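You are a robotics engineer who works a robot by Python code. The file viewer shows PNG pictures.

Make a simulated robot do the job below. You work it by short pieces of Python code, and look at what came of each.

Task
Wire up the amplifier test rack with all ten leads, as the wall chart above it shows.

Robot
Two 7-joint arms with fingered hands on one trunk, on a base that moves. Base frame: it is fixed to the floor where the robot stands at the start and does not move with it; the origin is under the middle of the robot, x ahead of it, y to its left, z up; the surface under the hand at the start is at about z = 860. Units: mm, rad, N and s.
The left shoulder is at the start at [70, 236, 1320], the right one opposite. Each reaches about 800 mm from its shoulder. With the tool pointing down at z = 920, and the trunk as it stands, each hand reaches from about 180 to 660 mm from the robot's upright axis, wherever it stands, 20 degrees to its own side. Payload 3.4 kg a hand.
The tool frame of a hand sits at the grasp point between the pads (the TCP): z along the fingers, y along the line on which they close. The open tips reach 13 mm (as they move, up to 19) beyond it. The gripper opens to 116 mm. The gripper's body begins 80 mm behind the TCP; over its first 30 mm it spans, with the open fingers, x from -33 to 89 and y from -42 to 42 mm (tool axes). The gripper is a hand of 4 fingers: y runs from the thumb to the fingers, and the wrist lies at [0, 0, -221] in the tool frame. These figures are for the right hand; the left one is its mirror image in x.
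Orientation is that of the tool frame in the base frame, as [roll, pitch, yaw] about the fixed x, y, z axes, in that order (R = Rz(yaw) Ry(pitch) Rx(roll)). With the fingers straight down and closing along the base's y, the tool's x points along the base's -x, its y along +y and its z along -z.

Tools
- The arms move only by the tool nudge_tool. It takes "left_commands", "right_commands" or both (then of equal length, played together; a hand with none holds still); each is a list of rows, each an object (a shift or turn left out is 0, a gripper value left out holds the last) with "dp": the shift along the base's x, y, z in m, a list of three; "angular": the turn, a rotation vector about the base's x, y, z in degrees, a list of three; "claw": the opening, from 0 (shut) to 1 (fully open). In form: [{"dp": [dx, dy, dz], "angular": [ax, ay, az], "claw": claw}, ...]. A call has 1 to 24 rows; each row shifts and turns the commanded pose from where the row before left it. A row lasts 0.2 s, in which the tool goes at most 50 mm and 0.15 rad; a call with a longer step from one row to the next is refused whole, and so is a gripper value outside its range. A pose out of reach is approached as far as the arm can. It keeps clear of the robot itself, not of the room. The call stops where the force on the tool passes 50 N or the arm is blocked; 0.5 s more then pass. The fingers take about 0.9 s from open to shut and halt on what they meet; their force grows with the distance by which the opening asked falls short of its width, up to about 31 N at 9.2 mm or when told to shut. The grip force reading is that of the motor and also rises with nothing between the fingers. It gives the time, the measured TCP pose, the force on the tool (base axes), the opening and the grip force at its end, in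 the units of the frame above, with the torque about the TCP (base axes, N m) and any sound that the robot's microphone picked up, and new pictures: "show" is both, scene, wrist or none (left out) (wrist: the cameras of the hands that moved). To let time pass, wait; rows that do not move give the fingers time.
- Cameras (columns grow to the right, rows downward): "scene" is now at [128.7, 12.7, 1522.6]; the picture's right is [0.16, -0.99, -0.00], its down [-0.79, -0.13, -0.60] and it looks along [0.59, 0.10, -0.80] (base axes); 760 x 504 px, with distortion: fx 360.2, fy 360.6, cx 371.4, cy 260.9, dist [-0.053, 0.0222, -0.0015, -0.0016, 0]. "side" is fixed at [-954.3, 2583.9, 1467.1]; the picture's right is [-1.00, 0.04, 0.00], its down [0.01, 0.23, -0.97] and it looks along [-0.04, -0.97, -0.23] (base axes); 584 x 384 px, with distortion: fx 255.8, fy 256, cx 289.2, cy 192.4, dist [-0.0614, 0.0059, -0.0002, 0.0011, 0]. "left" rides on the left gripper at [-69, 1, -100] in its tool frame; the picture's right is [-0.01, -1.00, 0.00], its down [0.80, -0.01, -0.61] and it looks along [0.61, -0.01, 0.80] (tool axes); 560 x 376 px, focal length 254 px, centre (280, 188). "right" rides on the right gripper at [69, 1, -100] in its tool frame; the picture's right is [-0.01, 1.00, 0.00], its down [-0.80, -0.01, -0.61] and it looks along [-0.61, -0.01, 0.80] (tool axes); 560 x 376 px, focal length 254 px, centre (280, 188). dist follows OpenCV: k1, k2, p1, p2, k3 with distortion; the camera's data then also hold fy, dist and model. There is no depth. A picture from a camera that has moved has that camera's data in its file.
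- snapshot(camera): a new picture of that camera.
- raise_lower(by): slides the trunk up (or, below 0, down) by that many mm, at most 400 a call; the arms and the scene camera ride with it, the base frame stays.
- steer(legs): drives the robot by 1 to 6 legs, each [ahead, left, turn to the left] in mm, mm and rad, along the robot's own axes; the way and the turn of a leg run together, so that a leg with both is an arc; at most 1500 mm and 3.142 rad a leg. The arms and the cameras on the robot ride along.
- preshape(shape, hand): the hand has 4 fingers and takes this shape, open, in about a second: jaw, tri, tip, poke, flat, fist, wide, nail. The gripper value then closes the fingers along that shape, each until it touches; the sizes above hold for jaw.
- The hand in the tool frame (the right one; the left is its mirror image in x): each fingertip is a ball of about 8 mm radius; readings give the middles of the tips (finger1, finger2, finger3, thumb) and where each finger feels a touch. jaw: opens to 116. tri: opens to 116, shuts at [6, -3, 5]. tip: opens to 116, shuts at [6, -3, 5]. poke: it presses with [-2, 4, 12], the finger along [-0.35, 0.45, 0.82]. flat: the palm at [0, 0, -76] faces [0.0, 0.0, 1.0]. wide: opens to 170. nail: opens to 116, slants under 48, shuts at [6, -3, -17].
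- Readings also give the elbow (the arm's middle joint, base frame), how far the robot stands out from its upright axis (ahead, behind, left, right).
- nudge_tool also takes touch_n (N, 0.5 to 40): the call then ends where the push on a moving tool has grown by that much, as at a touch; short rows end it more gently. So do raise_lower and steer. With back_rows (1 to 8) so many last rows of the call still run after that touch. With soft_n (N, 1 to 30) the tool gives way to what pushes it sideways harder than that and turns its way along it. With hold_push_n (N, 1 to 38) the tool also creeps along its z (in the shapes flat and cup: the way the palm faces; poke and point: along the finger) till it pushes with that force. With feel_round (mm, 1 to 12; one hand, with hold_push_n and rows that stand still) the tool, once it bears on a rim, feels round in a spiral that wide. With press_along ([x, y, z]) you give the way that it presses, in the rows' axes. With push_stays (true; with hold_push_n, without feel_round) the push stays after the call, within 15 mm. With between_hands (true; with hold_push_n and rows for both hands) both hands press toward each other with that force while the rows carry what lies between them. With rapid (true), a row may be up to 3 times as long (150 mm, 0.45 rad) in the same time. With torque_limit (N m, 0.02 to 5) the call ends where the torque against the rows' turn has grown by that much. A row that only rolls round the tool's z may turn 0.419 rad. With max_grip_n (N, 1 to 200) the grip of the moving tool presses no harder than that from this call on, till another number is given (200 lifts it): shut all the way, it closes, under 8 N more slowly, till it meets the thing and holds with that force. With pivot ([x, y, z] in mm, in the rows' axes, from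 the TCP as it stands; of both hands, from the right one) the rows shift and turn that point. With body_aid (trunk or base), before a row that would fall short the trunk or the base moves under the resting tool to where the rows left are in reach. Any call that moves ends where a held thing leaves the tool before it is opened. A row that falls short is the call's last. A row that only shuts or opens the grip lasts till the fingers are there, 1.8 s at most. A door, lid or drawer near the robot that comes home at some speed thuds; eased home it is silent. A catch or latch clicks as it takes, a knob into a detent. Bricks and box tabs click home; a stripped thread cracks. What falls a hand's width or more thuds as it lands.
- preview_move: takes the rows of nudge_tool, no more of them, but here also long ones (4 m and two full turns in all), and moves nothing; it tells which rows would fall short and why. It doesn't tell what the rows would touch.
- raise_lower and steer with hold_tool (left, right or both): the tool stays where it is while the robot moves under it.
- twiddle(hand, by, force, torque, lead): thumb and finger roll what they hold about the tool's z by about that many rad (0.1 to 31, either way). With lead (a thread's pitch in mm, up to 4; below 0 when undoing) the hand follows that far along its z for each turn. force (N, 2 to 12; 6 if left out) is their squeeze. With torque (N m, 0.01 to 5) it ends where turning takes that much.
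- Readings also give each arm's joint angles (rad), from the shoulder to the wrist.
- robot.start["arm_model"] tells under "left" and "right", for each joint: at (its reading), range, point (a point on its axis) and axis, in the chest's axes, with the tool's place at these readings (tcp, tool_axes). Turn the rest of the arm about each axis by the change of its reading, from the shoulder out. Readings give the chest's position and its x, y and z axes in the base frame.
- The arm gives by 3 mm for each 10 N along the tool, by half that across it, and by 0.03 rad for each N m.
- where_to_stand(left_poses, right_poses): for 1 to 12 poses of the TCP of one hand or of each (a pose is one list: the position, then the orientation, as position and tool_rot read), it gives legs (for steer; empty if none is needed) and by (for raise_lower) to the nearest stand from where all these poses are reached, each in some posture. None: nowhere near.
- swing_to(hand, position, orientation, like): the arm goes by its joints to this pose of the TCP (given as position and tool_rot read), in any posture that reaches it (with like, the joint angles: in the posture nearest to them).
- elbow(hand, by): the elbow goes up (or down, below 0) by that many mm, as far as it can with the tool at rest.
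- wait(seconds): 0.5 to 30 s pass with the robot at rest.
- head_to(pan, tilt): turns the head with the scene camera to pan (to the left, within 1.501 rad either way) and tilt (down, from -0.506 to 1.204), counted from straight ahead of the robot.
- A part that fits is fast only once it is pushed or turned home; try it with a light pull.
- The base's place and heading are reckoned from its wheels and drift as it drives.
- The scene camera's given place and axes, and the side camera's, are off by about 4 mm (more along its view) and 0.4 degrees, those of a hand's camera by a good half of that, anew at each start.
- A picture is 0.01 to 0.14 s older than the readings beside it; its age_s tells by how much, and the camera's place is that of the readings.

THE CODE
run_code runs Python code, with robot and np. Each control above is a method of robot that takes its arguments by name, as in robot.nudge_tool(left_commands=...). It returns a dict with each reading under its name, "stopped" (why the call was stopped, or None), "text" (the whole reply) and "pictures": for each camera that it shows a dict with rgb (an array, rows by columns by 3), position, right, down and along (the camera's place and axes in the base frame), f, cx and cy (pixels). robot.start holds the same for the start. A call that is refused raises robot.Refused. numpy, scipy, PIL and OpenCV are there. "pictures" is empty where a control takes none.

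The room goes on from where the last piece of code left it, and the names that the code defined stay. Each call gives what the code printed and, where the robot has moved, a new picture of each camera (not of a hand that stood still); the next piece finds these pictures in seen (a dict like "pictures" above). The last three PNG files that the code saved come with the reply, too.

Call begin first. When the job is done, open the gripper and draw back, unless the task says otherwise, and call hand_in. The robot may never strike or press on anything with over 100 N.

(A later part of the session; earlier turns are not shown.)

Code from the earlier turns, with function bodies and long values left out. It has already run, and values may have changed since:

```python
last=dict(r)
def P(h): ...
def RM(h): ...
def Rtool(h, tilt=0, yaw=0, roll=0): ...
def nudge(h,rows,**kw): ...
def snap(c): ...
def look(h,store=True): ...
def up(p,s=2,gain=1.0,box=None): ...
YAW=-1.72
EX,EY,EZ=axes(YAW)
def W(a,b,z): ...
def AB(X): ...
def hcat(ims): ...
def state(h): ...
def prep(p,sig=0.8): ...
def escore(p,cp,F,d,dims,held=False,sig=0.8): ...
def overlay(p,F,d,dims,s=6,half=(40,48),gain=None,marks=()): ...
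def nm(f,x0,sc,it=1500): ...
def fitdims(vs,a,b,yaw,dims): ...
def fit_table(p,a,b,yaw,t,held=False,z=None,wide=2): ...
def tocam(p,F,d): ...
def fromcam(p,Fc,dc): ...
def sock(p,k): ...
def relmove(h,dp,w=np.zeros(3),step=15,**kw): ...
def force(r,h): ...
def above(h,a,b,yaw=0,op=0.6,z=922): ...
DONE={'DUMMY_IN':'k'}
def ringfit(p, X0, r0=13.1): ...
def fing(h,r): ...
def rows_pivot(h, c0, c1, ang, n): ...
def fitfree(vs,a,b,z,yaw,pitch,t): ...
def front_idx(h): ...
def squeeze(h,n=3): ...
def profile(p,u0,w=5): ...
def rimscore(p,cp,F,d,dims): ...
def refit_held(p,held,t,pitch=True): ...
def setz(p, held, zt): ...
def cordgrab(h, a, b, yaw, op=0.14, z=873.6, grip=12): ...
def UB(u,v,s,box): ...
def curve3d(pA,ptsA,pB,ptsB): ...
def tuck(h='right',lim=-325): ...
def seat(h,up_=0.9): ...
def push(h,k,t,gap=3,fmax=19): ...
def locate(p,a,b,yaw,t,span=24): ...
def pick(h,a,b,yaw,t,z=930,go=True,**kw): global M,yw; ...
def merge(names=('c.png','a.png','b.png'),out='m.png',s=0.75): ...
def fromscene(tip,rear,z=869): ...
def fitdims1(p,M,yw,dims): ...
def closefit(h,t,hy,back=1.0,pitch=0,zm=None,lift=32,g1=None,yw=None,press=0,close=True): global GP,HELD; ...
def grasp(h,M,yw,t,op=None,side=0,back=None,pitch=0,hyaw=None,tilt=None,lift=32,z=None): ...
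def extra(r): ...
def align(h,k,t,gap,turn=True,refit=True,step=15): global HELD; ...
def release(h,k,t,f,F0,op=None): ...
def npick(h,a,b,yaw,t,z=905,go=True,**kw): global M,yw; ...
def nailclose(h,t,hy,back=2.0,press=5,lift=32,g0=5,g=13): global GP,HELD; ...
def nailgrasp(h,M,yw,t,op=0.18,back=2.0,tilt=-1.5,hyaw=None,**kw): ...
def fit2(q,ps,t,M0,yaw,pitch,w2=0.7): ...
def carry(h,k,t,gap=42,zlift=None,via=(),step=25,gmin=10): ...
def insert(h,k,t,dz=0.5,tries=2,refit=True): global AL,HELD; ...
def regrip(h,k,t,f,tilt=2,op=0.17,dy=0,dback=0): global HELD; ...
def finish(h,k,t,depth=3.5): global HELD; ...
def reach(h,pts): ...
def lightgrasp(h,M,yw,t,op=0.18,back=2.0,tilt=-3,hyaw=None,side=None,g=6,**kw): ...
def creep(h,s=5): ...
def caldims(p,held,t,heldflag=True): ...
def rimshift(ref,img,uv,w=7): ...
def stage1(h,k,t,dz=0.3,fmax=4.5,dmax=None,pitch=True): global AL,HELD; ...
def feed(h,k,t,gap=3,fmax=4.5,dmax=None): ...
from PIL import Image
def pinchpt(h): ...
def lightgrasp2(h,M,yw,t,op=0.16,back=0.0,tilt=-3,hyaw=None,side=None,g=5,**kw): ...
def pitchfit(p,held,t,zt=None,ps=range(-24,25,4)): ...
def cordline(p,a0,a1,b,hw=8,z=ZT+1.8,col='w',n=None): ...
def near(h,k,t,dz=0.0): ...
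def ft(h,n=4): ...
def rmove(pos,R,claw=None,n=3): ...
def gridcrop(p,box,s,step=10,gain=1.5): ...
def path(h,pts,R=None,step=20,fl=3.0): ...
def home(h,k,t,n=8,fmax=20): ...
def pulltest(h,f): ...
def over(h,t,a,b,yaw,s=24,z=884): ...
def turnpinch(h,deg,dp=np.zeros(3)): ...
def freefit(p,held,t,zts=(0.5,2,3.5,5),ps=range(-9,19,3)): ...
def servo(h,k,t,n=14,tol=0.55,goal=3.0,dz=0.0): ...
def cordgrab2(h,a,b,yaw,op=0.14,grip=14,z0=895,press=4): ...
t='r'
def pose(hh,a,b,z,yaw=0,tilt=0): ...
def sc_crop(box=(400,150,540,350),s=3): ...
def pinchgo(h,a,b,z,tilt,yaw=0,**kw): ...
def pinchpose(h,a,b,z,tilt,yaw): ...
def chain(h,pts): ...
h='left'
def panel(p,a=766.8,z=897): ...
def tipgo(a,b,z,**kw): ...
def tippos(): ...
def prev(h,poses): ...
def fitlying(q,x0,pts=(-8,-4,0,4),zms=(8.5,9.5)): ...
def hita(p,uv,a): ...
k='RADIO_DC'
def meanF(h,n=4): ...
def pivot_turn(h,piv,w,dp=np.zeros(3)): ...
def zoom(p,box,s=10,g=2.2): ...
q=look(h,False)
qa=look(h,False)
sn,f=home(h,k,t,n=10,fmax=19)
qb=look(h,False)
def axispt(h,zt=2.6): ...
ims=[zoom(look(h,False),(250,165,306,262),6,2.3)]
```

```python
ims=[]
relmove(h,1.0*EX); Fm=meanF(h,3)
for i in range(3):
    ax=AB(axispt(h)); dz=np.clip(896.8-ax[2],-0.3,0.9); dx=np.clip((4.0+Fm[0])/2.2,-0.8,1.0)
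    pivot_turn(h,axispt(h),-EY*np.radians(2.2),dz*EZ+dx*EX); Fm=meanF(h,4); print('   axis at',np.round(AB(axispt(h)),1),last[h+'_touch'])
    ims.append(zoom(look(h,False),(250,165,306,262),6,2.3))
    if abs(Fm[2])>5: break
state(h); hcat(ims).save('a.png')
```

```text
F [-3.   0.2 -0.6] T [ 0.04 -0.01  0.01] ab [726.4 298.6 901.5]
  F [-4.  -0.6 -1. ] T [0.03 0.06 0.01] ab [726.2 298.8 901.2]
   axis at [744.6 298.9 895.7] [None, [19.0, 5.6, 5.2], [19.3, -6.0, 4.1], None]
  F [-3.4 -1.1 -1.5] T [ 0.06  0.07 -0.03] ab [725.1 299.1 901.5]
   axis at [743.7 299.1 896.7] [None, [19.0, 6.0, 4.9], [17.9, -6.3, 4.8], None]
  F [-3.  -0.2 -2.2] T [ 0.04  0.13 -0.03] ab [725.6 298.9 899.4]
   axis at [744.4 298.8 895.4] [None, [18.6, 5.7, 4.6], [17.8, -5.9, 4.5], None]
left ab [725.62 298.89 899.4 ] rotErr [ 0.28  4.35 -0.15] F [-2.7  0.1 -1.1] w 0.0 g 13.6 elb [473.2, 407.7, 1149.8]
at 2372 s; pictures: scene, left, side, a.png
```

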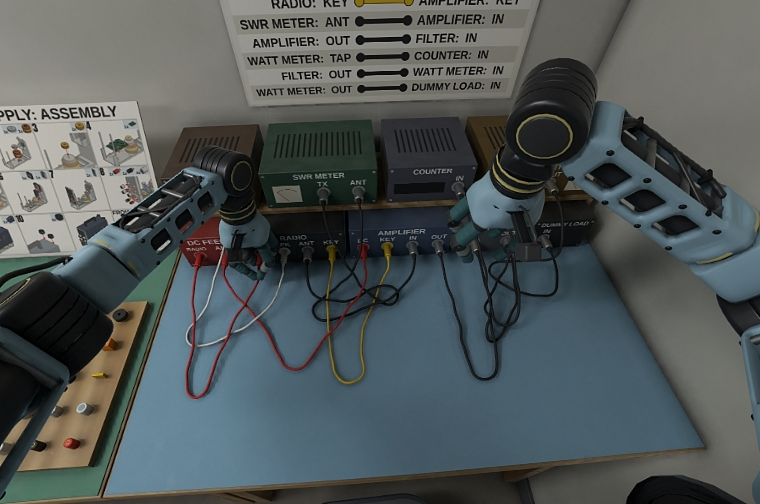

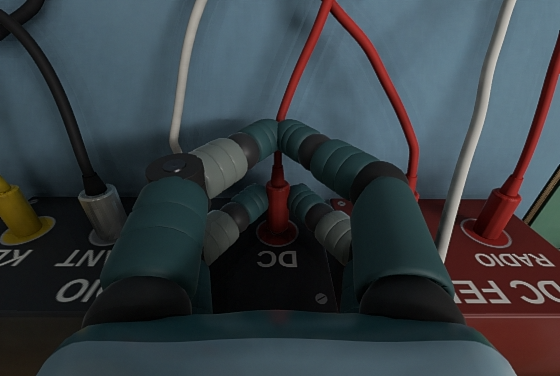

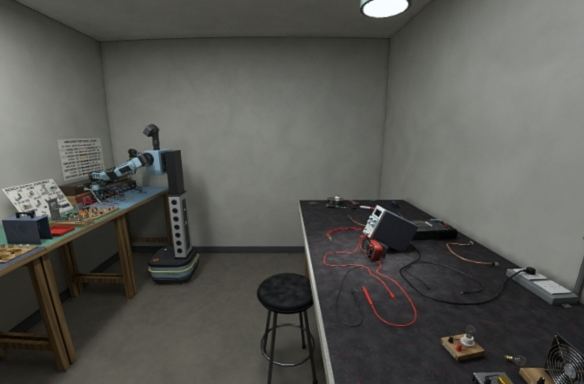

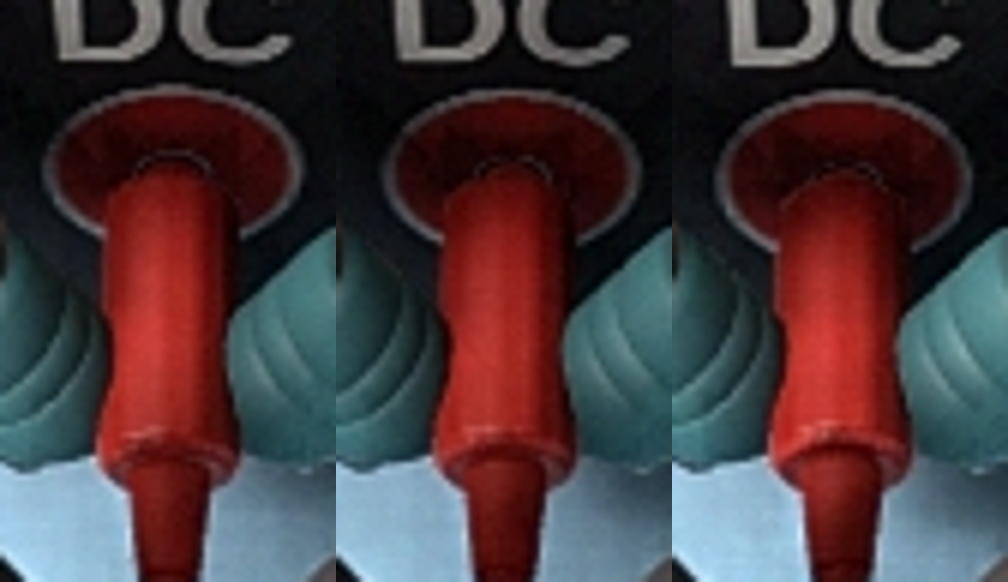

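```python
r=nudge(h,[{'claw':0},{},{},{}],max_grip_n=26); state(h); squeeze(h,3); meanF(h,3)
qa=look(h,False)
sn,f=home(h,k,t,n=10,fmax=15)
print(sn,f); state(h); print(last[h+'_touch'])
qb=look(h,False); hcat([zoom(x_,(250,165,306,262),8,2.3) for x_ in(qa,qb)]).save('a.png')
```

```text
left ab [725.62 298.89 899.3 ] rotErr [ 0.28  4.35 -0.15] F [-3.5  0.  -1.8] w 0.0 g 25.8 elb [473.2, 407.7, 1149.8] 
  front gap 22.9 mid -0.4 z 3.9 | rear gap 8.8 | contacts [19.1   5.9   5.1  19.17 -6.33  4.07] 3
  F [-3.4 -0.3 -2.7] T [ 0.03  0.14 -0.02] ab [725.6 298.8 899.3]
   [725.8 299.  899.5] [-5.6 -0.4 -2.6] [-0.01  0.11 -0.03]
   [726.  299.3 899.5] [-8.5 -1.3 -3. ] [ 0.    0.17 -0.06]
   [727.3 297.8 900. ] [-13.1  -0.3  -2.7] [ 0.01  0.15 -0.01]
   [728.2 297.8 899.8] [-13.4  -0.6  -2. ] [0.02 0.11 0.03]
  >> heard: snap
   [729.  298.1 899.8] [-11.7   0.7  -1.7] [-0.01  0.1   0.1 ]
   [729.3 298.3 900.2] [-14.5  -0.4  -2.2] [0.   0.14 0.  ]
True 14.484309285771024
left ab [729.34 298.3  900.2 ] rotErr [ 0.28  4.58 -0.04] F [-15.2   0.2  -2.1] w 0.0 g 26.3 elb [478.3, 399.4, 1152.7] 
[None, [18.5, 6.1, 5.0], [19.2, -5.9, 3.8], None]
at 2380 s; pictures: scene, left, side, a.png
```

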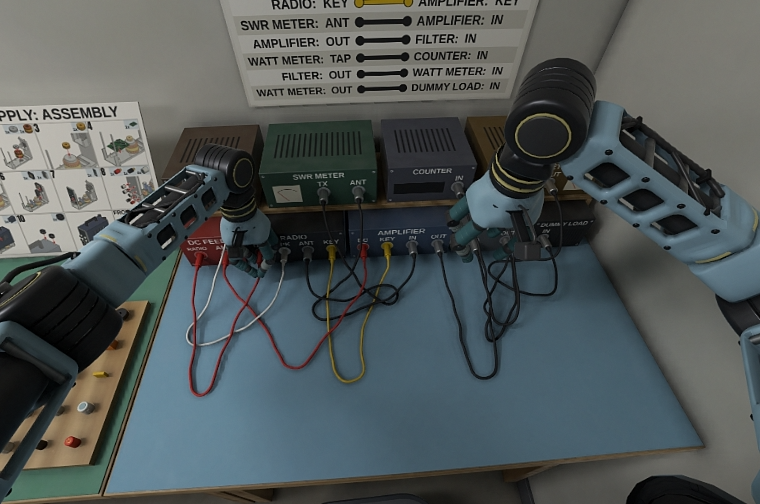

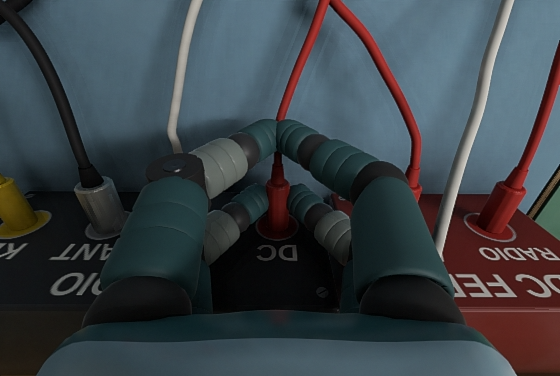

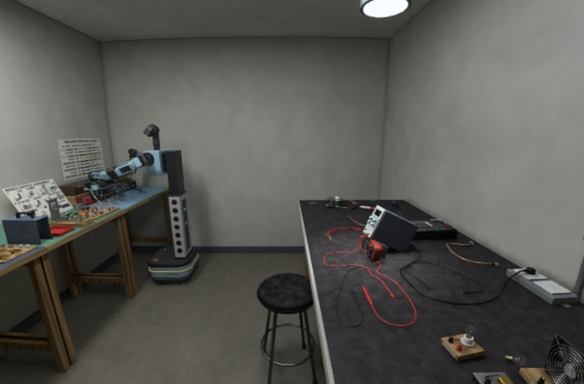

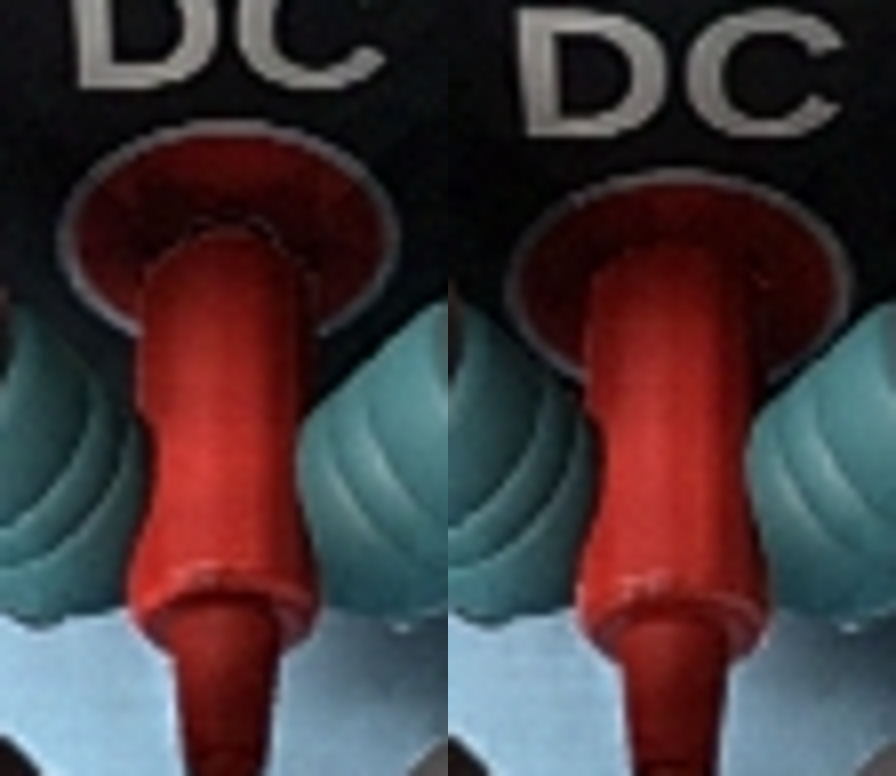

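```python
pulltest(h,f); state(h)
nudge(h,[{'claw':0.17},{},{}],max_grip_n=200); DONE[k]=t; state(h)
relmove(h,-6*EX); state(h)
relmove(h,25*EZ-12*EX,step=8); state(h)
relmove(h,25*EZ-25*EX,step=10); state(h)
p=look(h,False)
```

```text
pull test [-3.7  0.7  4.2] moved -0.5
left ab [729.63 298.41 899.8 ] rotErr [ 0.39  4.34 -0.04] F [-1.9 -1.8 -0.4] w 0.0 g 26.3 elb [473.5, 402.2, 1151.5] 
left ab [730.51 299.23 899.7 ] rotErr [ 0.27  4.12 -0.09] F [-1.   0.3  0.9] w 21.2 g 0.1 elb [473.5, 402.2, 1151.5] 
left ab [725.54 298.19 900.3 ] rotErr [ 0.39  4.12 -0.16] F [ 0.3 -1.   0.4] w 21.2 g 0.1 elb [474.9, 411.6, 1146.2] 
left ab [713.73 298.34 926.9 ] rotErr [ 0.39  4.12 -0.04] F [0.  0.2 0.5] w 21.2 g 0.1 elb [468.8, 427.7, 1149.7] 
left ab [687.3  298.86 950.  ] rotErr [ 0.39  4.12 -0.04] F [-0.6  0.8 -0.2] w 21.2 g 0.0 elb [456.0, 451.2, 1149.4]
at 2388 s; pictures: scene, left, side
```

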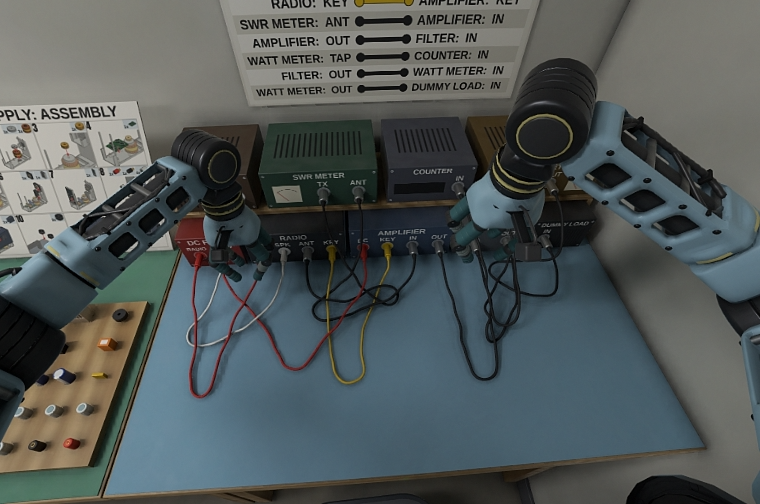

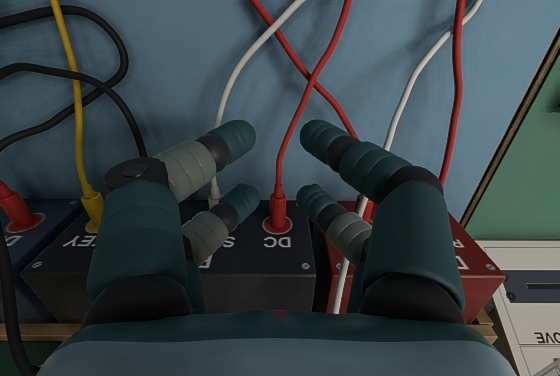

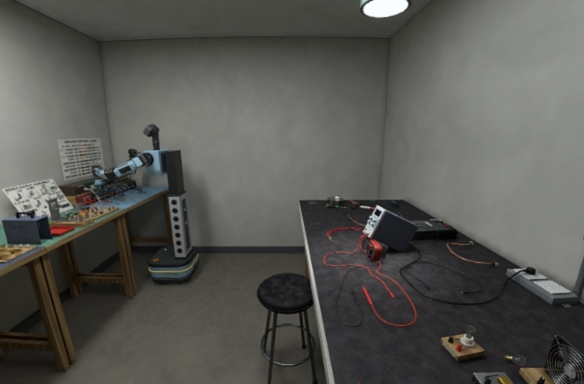

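```python
ok=path(h,[(630,299,975),(610,305,1060)],Rtool(h,0,YAW),step=25)
nudge(h,[{'claw':1.0},{},{}])
ok=ok and path(h,[(690,322,1075)],Rtool(h,0,YAW),step=25)
p=look(h,False); up(p,3,1.4,(130,120,430,330)).save('a.png')
ok=ok and path(h,[(640,322,1075),(640,322,985)],Rtool(h,0,YAW),step=25)
p2=look(h,False); up(p2,3,1.6,(130,140,430,330)).save('b.png')
```

```text
left ab [ 609.45  306.17 1058.5 ] rotErr [-0.03  0.   -0.09] F [-0.2  0.4 -0.4] w 21.2 g 0.0 elb [434.7, 520.7, 1206.8] 
left ab [ 689.82  322.15 1074.7 ] rotErr [-0.03  0.   -0.09] F [-0.4  0.3 -0.2] w 115.7 g 0.0 elb [461.9, 486.3, 1227.2] 
left ab [640.75 323.5  984.  ] rotErr [0.15 0.17 0.14] F [0.6 0.5 0. ] w 115.7 g 0.0 elb [430.2, 520.5, 1189.5]
at 2398 s; pictures: scene, left, side, a.png, b.png
```

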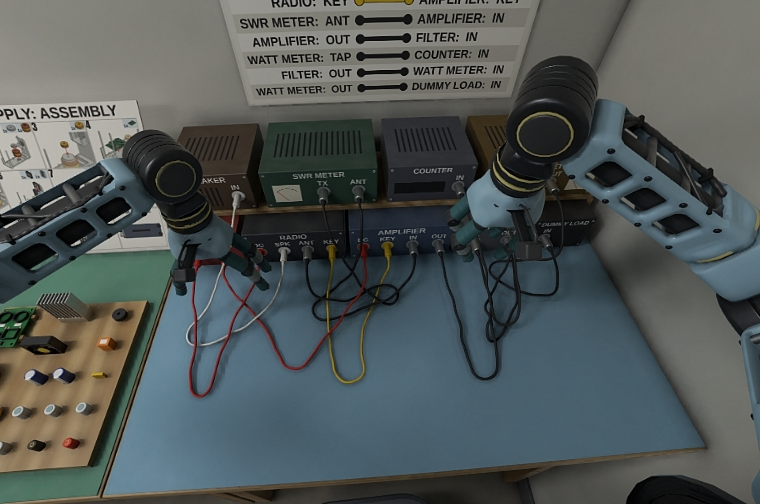

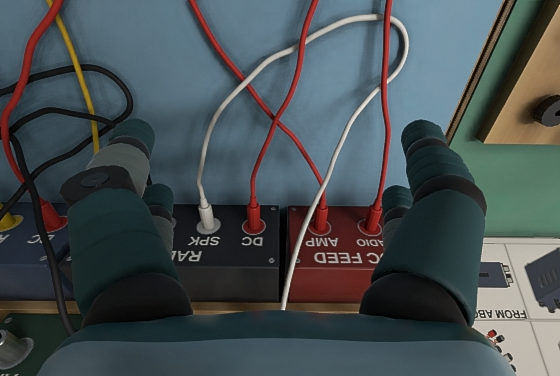

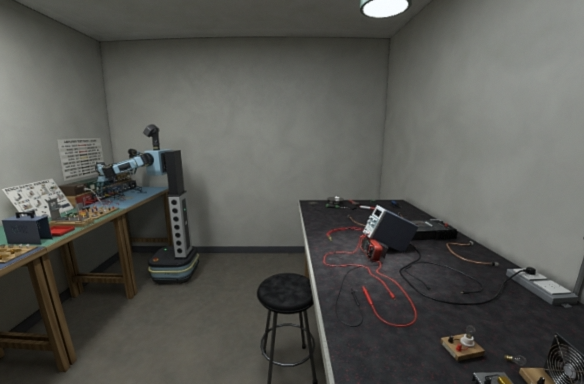

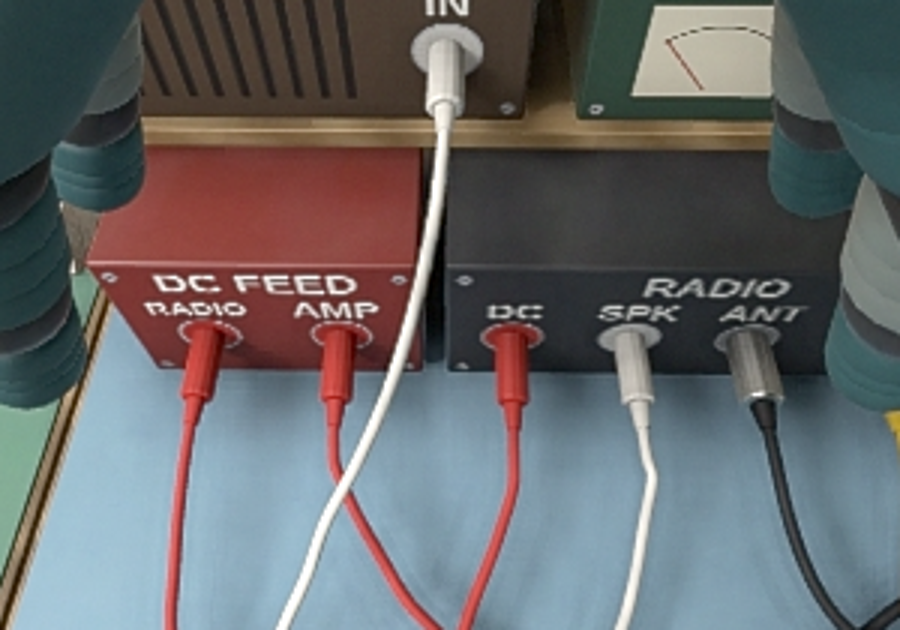

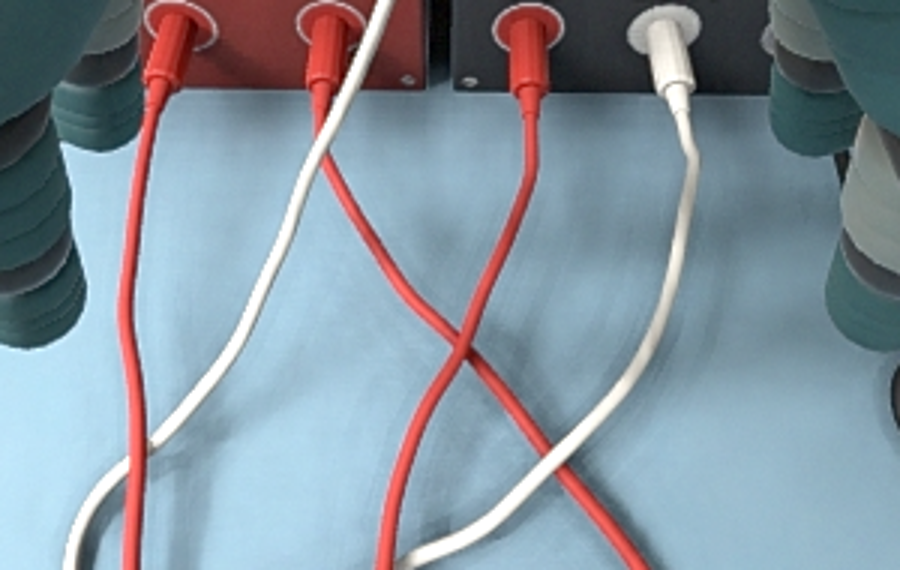

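```python
ok=path(h,[(630,322,1080),(680,140,1085)],Rtool(h,0,YAW),step=30)
p=look(h,False); up(p,3,1.5,(130,90,430,320)).save('a.png')
ok=path(h,[(620,200,1085),(520,330,1060)],Rtool(h,0,YAW),step=30)
nudge('right',[{'claw':1.0},{},{}]); state('right')
pr=look('right',False); up(pr,2,1.8,(0,40,560,330)).save('b.png')
```

```text
left ab [ 677.89  135.91 1083.1 ] rotErr [-0.08  0.23 -0.2 ] F [ 0.1 -0.5  0.2] w 115.7 g 0.1 elb [504.2, 358.9, 1248.5] 
left ab [ 520.7   330.27 1061.2 ] rotErr [ 0.14 -0.12 -0.2 ] F [ 0.6 -1.  -0.3] w 115.7 g 0.1 elb [375.4, 574.5, 1234.7] 
right ab [ 602.57  -71.59 1082.8 ] rotErr [-0.28 -9.85  0.56] F [0.4 0.3 0.8] w 116.1 g 0.1 elb [404.7, -322.1, 1181.5]
at 2407 s; pictures: scene, right, left, side, a.png, b.png
```

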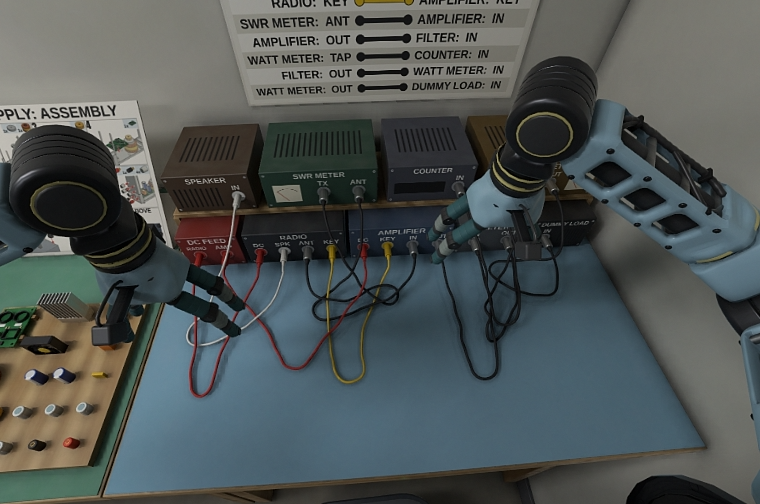

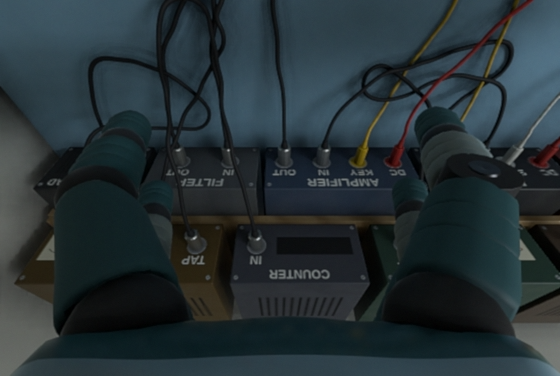

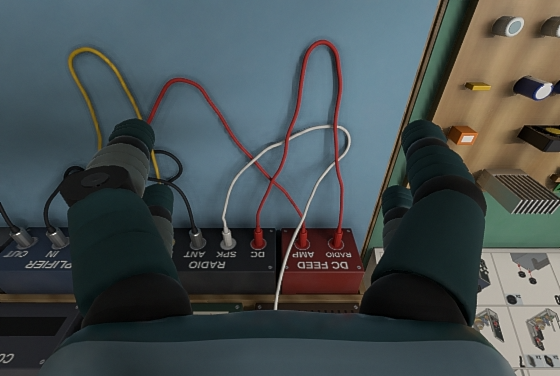

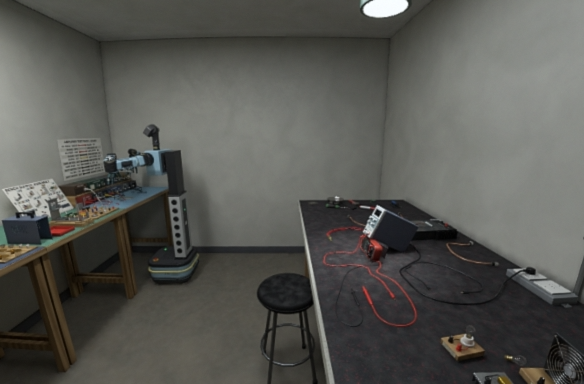

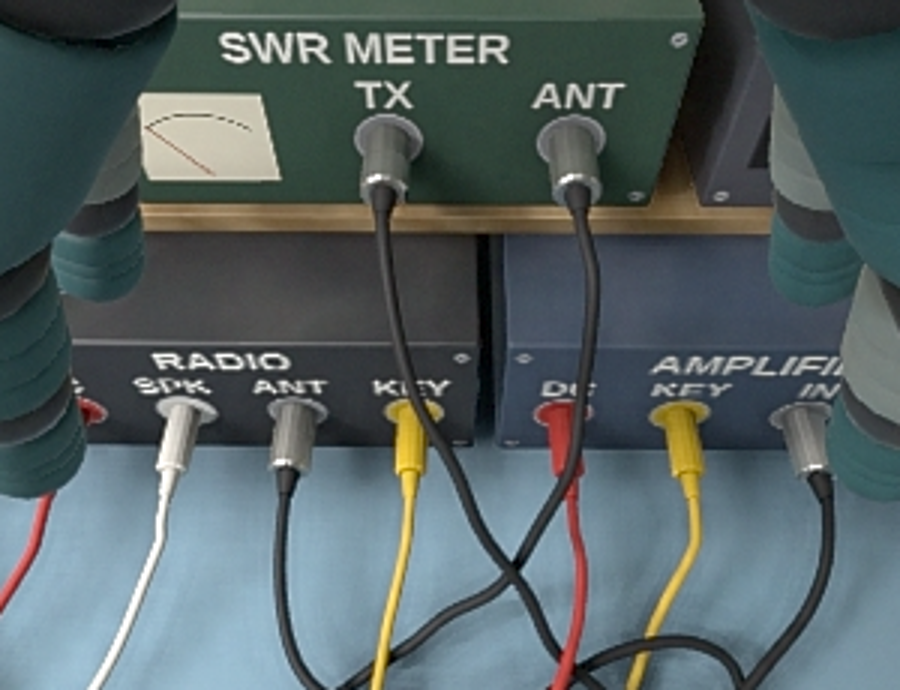

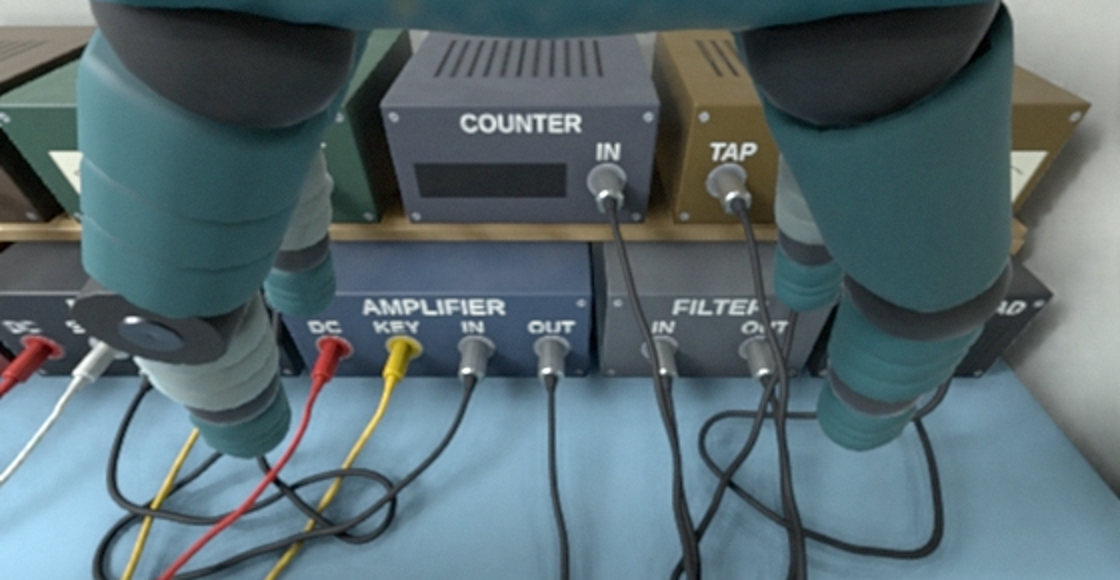

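```python
rmove(W(585,40,1090),Rtool('right',10,YAW-25))
pr=look('right',False); up(pr,3,2.0,(110,90,450,330)).save('a.png')
s=snap('scene'); print([round(x,2) for x in s['along']])
gridcrop(s,(400,100,640,400),4,step=100).save('b.png')
```

```text
right ab [ 581.77   40.24 1089.4 ] rotErr [ -2.59  -9.95 -24.76] F [ 0.2 -1.2  0. ] w 116.1 g 0.0 elb [474.6, -248.8, 1241.3] 
[np.float64(0.62), np.float64(-0.06), np.float64(-0.79)]
at 2410 s; pictures: scene, right, side, a.png, b.png
```

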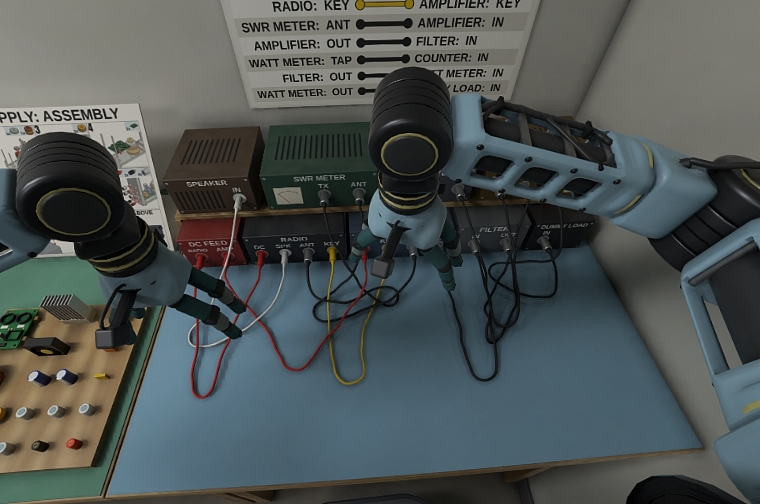

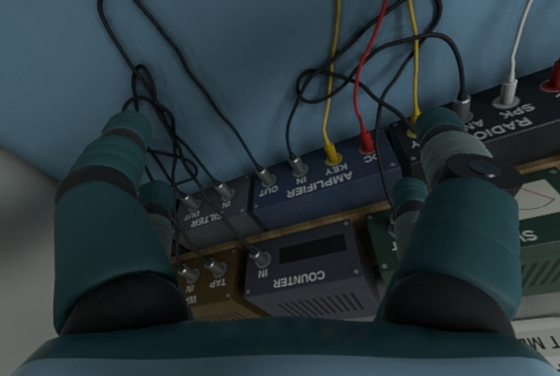

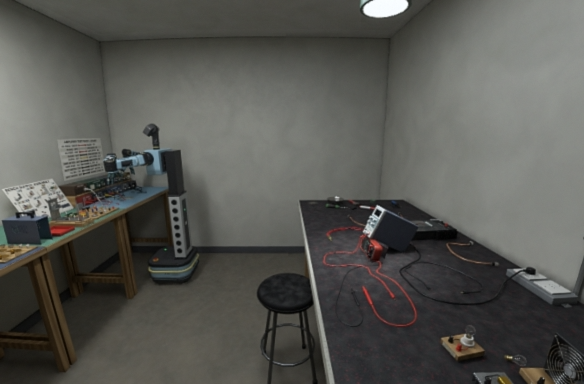

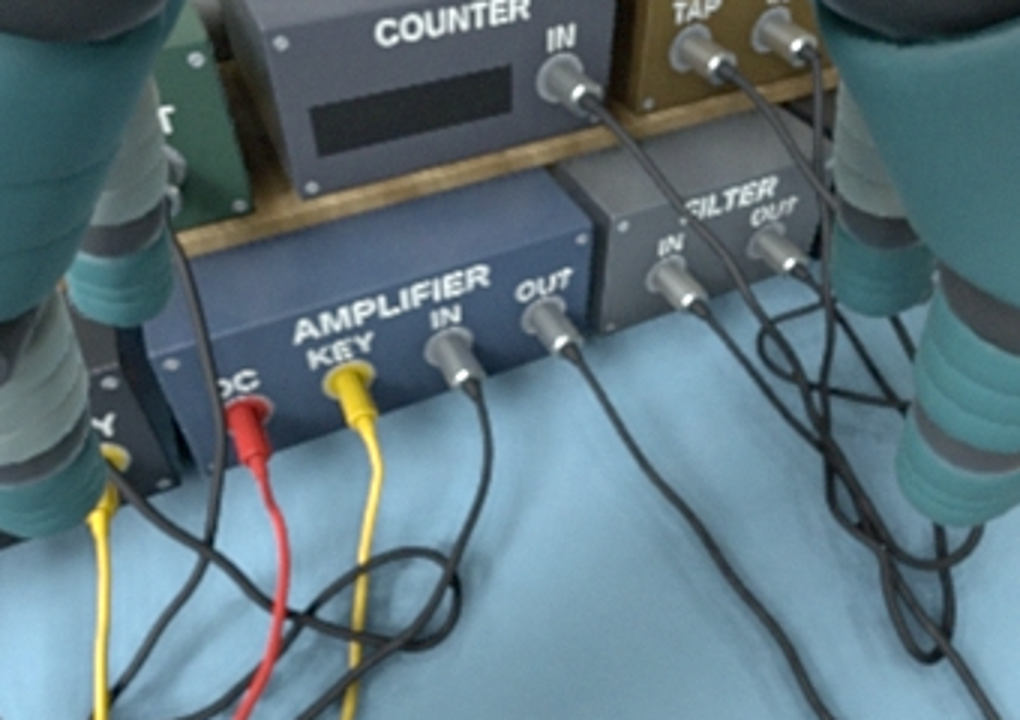

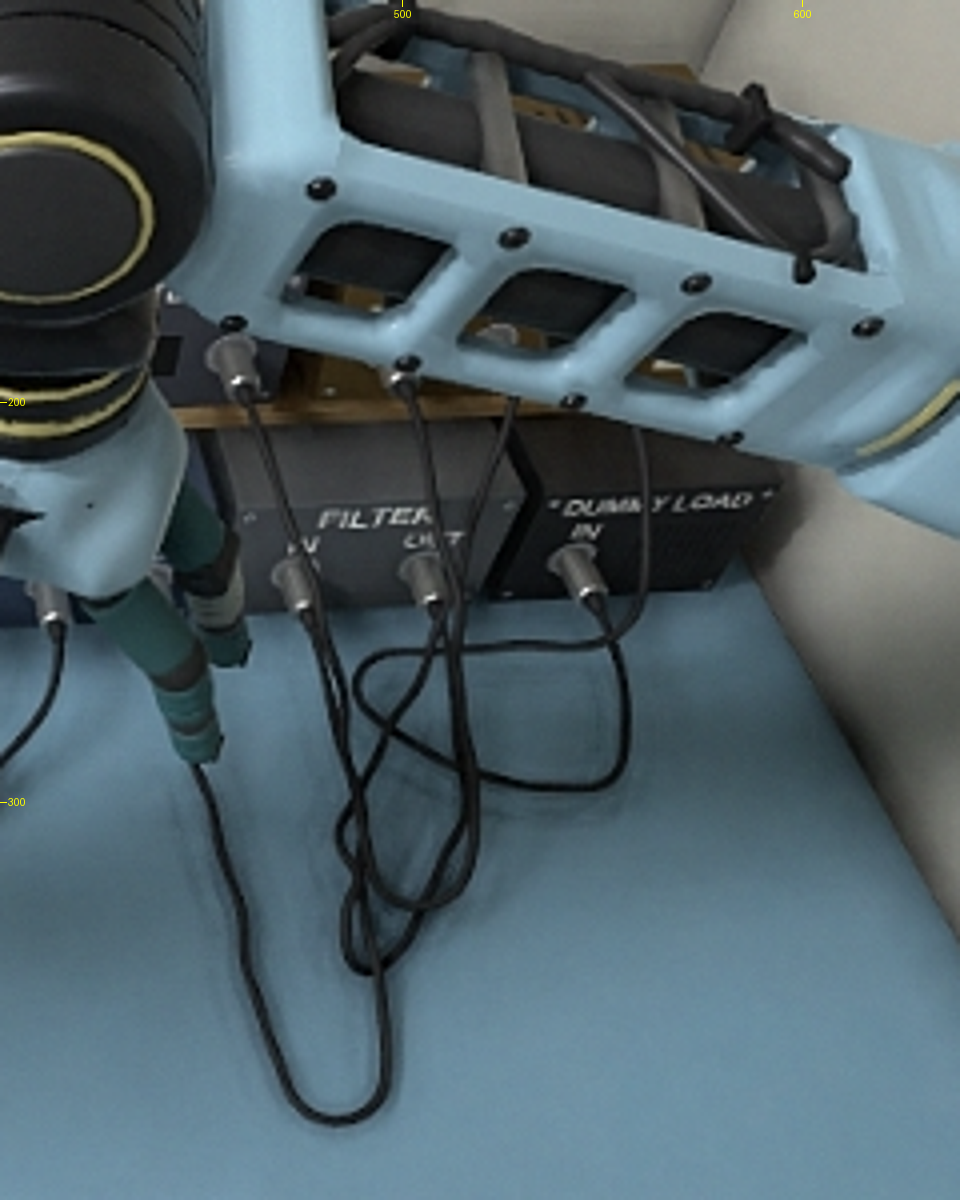

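```python
rmove(W(510,70,1010),Rtool('right',10,YAW-30))
pr=look('right',False); up(pr,3,2.0,(110,130,450,330)).save('a.png')
s=snap('scene'); gridcrop(s,(430,110,620,290),5,step=200).save('b.png')
```

```text
right ab [ 510.77   69.57 1009.2 ] rotErr [ -3.    -9.81 -30.13] F [-0.6  0.6  0.2] w 116.1 g 0.0 elb [478.7, -229.1, 1210.8]
at 2411 s; pictures: scene, right, side, a.png, b.png
```

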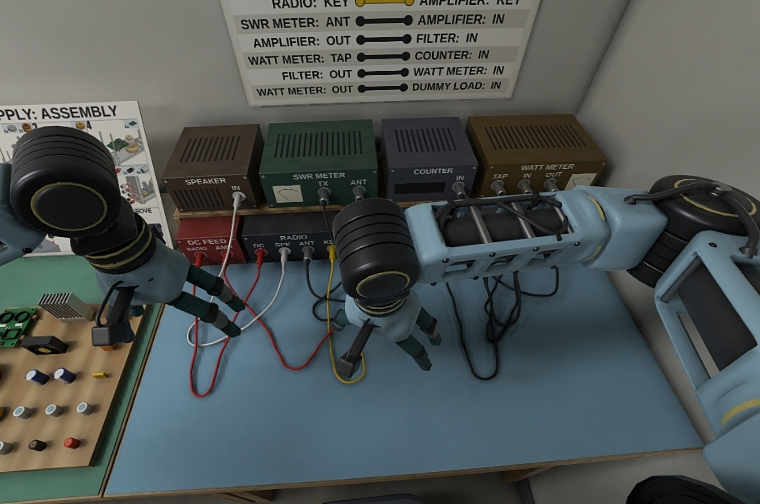

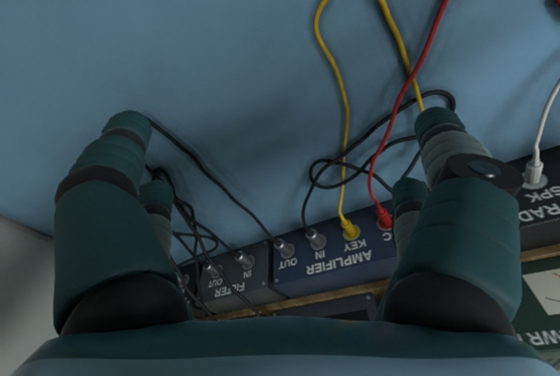

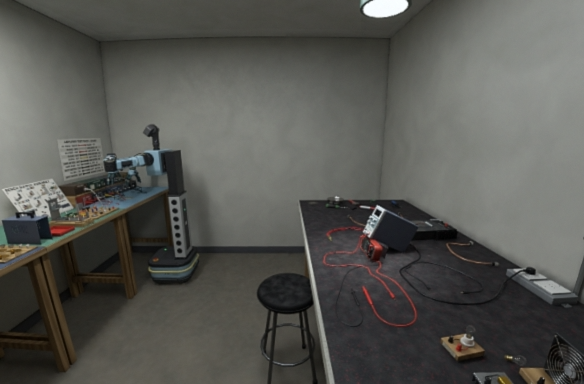

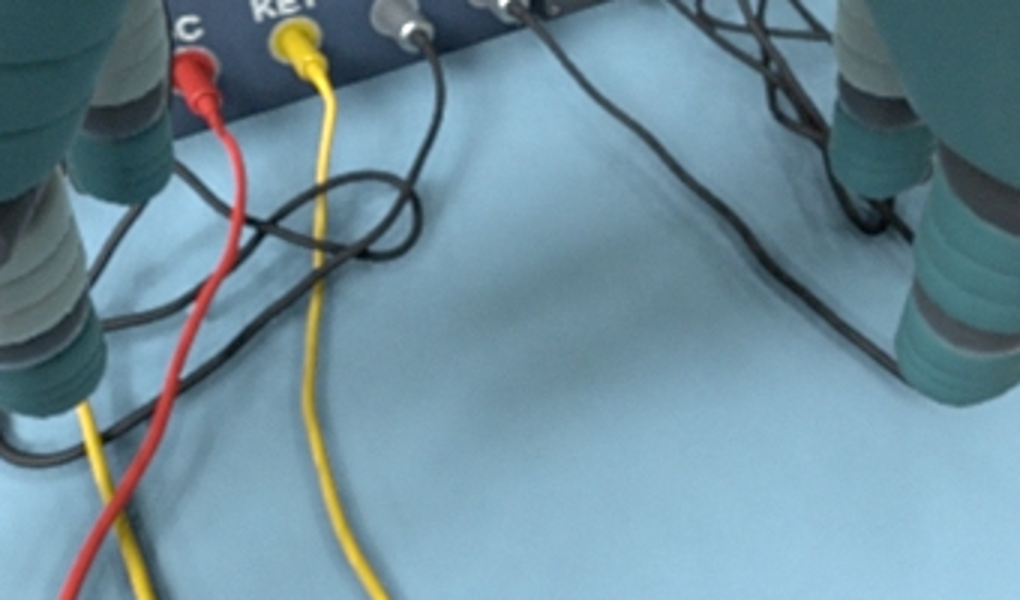

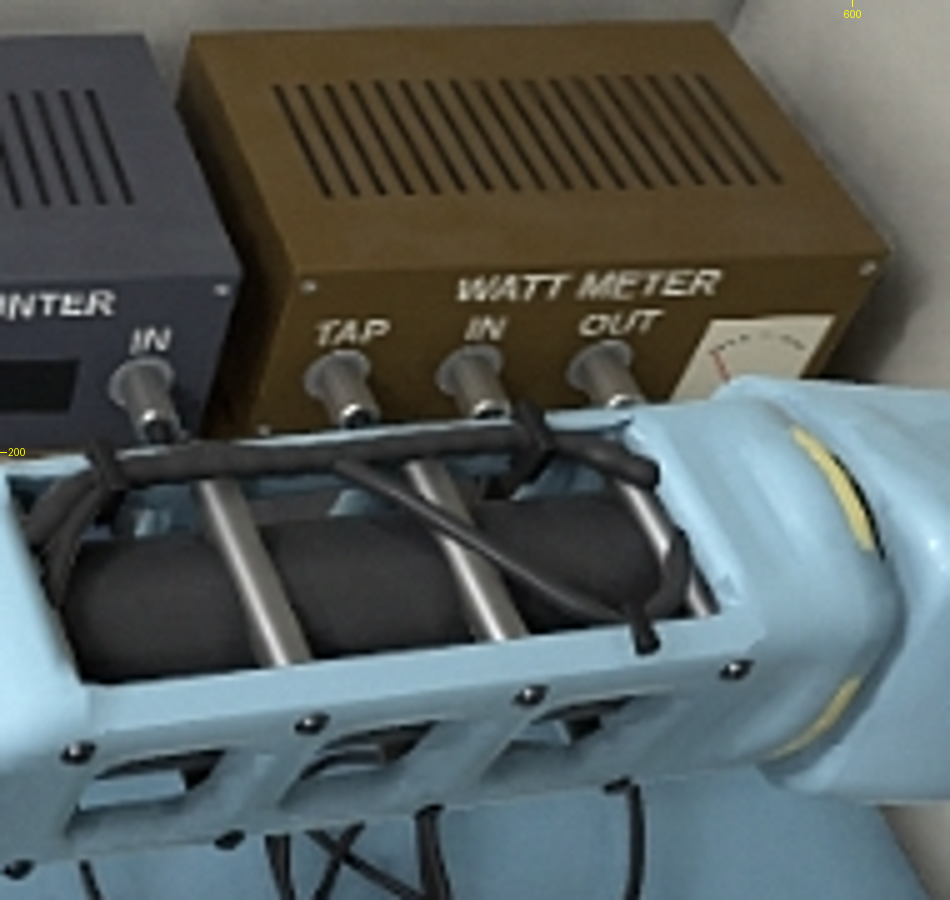

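```python
rmove(W(440,50,1000),Rtool('right',5,YAW-10))
path('left',[(440,335,1030)],Rtool('left',0,YAW),step=30)
s0=snap('scene'); gridcrop(s0,(160,110,620,410),2,step=400).save('a.png')
r=robot.head_to(pan=-0.08,tilt=0.4); sc=r['pictures']['scene']
im=Image.fromarray(sc['rgb']); im.crop((220,40,540,330)).resize((960,870),Image.BICUBIC).save('b.png')
```

```text
right ab [ 441.3    50.81 1001.  ] rotErr [ -0.51  -5.08 -10.02] F [ 0.  -0.2  0.1] w 116.1 g 0.1 elb [465.6, -262.5, 1204.6] 
  >> left hand out of reach, approached as far as the arm can: row 3 (row 3: joint 4 at its end (1 is at the shoulder); short by 17.0 mm and 0.0 rad)
left ab [ 454.55  334.63 1034.  ] rotErr [ 0.15 -0.   -0.2 ] F [0.3 0.8 0.4] w 115.7 g 0.0 elb [335.3, 595.8, 1238.8]
at 2415 s; pictures: scene, right, left, side, a.png, b.png
```

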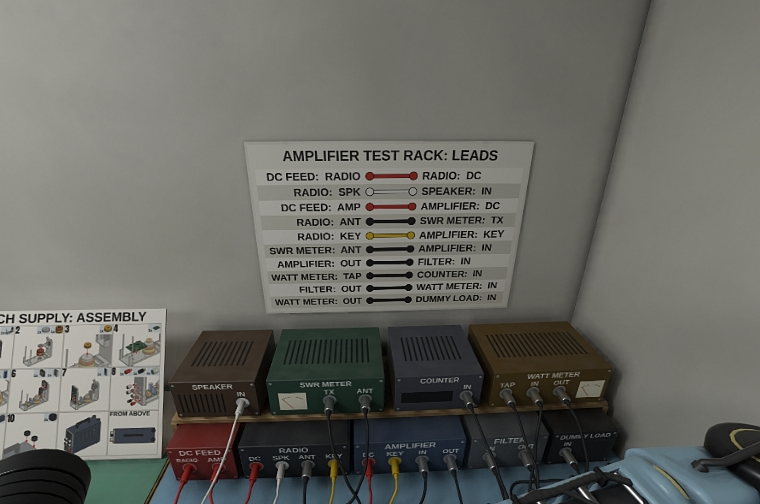

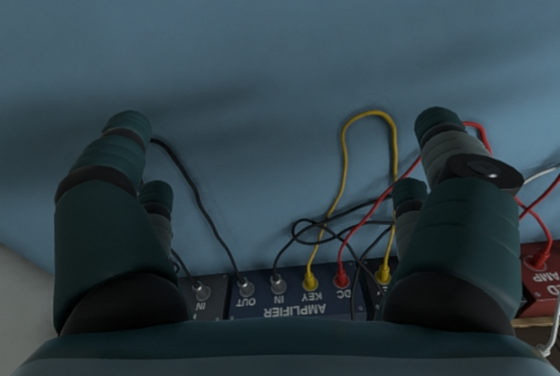

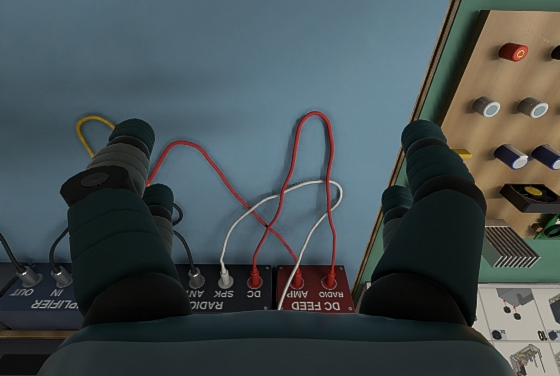

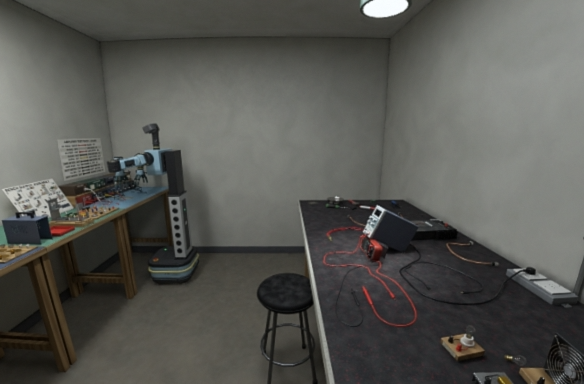

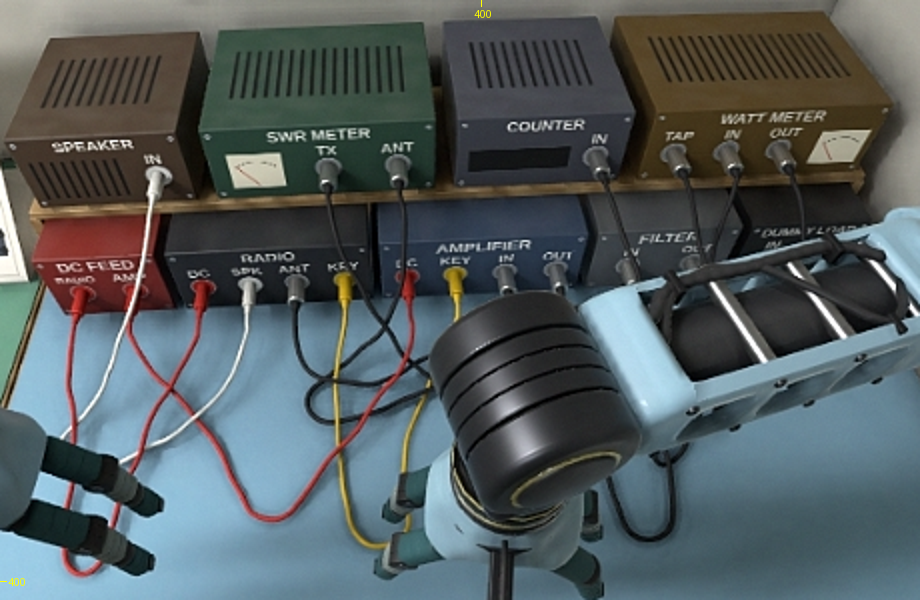

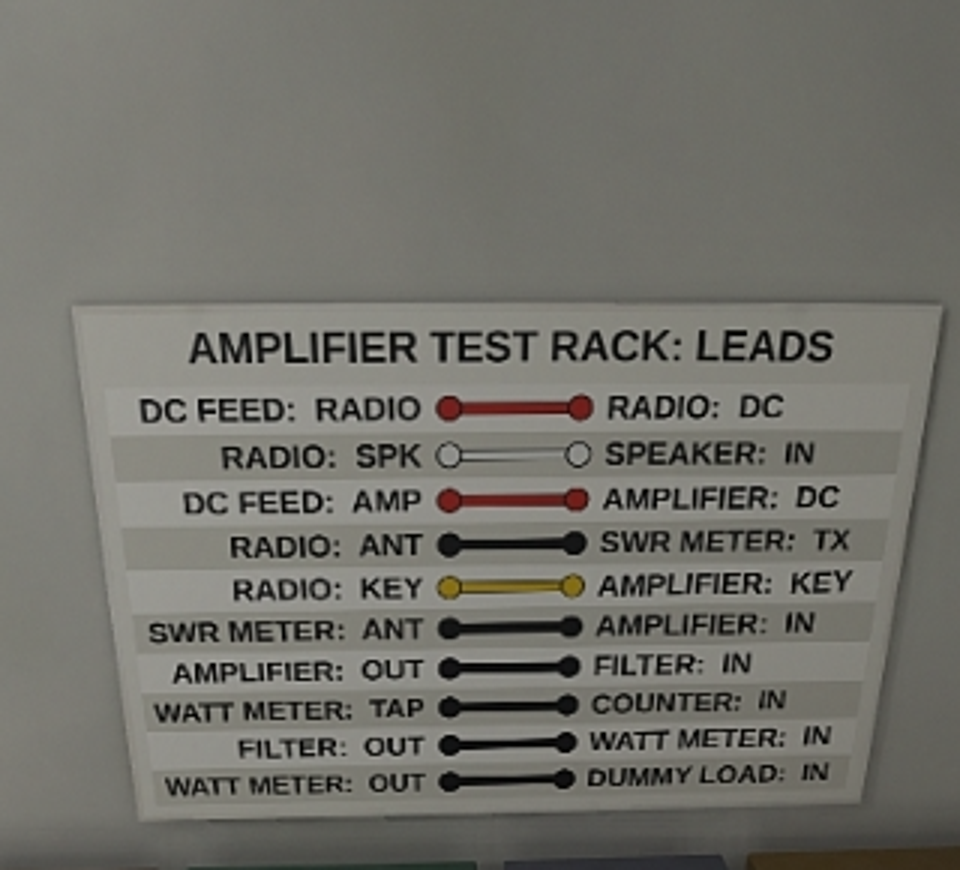

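Request:
hand_in()

```text
Handed in.
```

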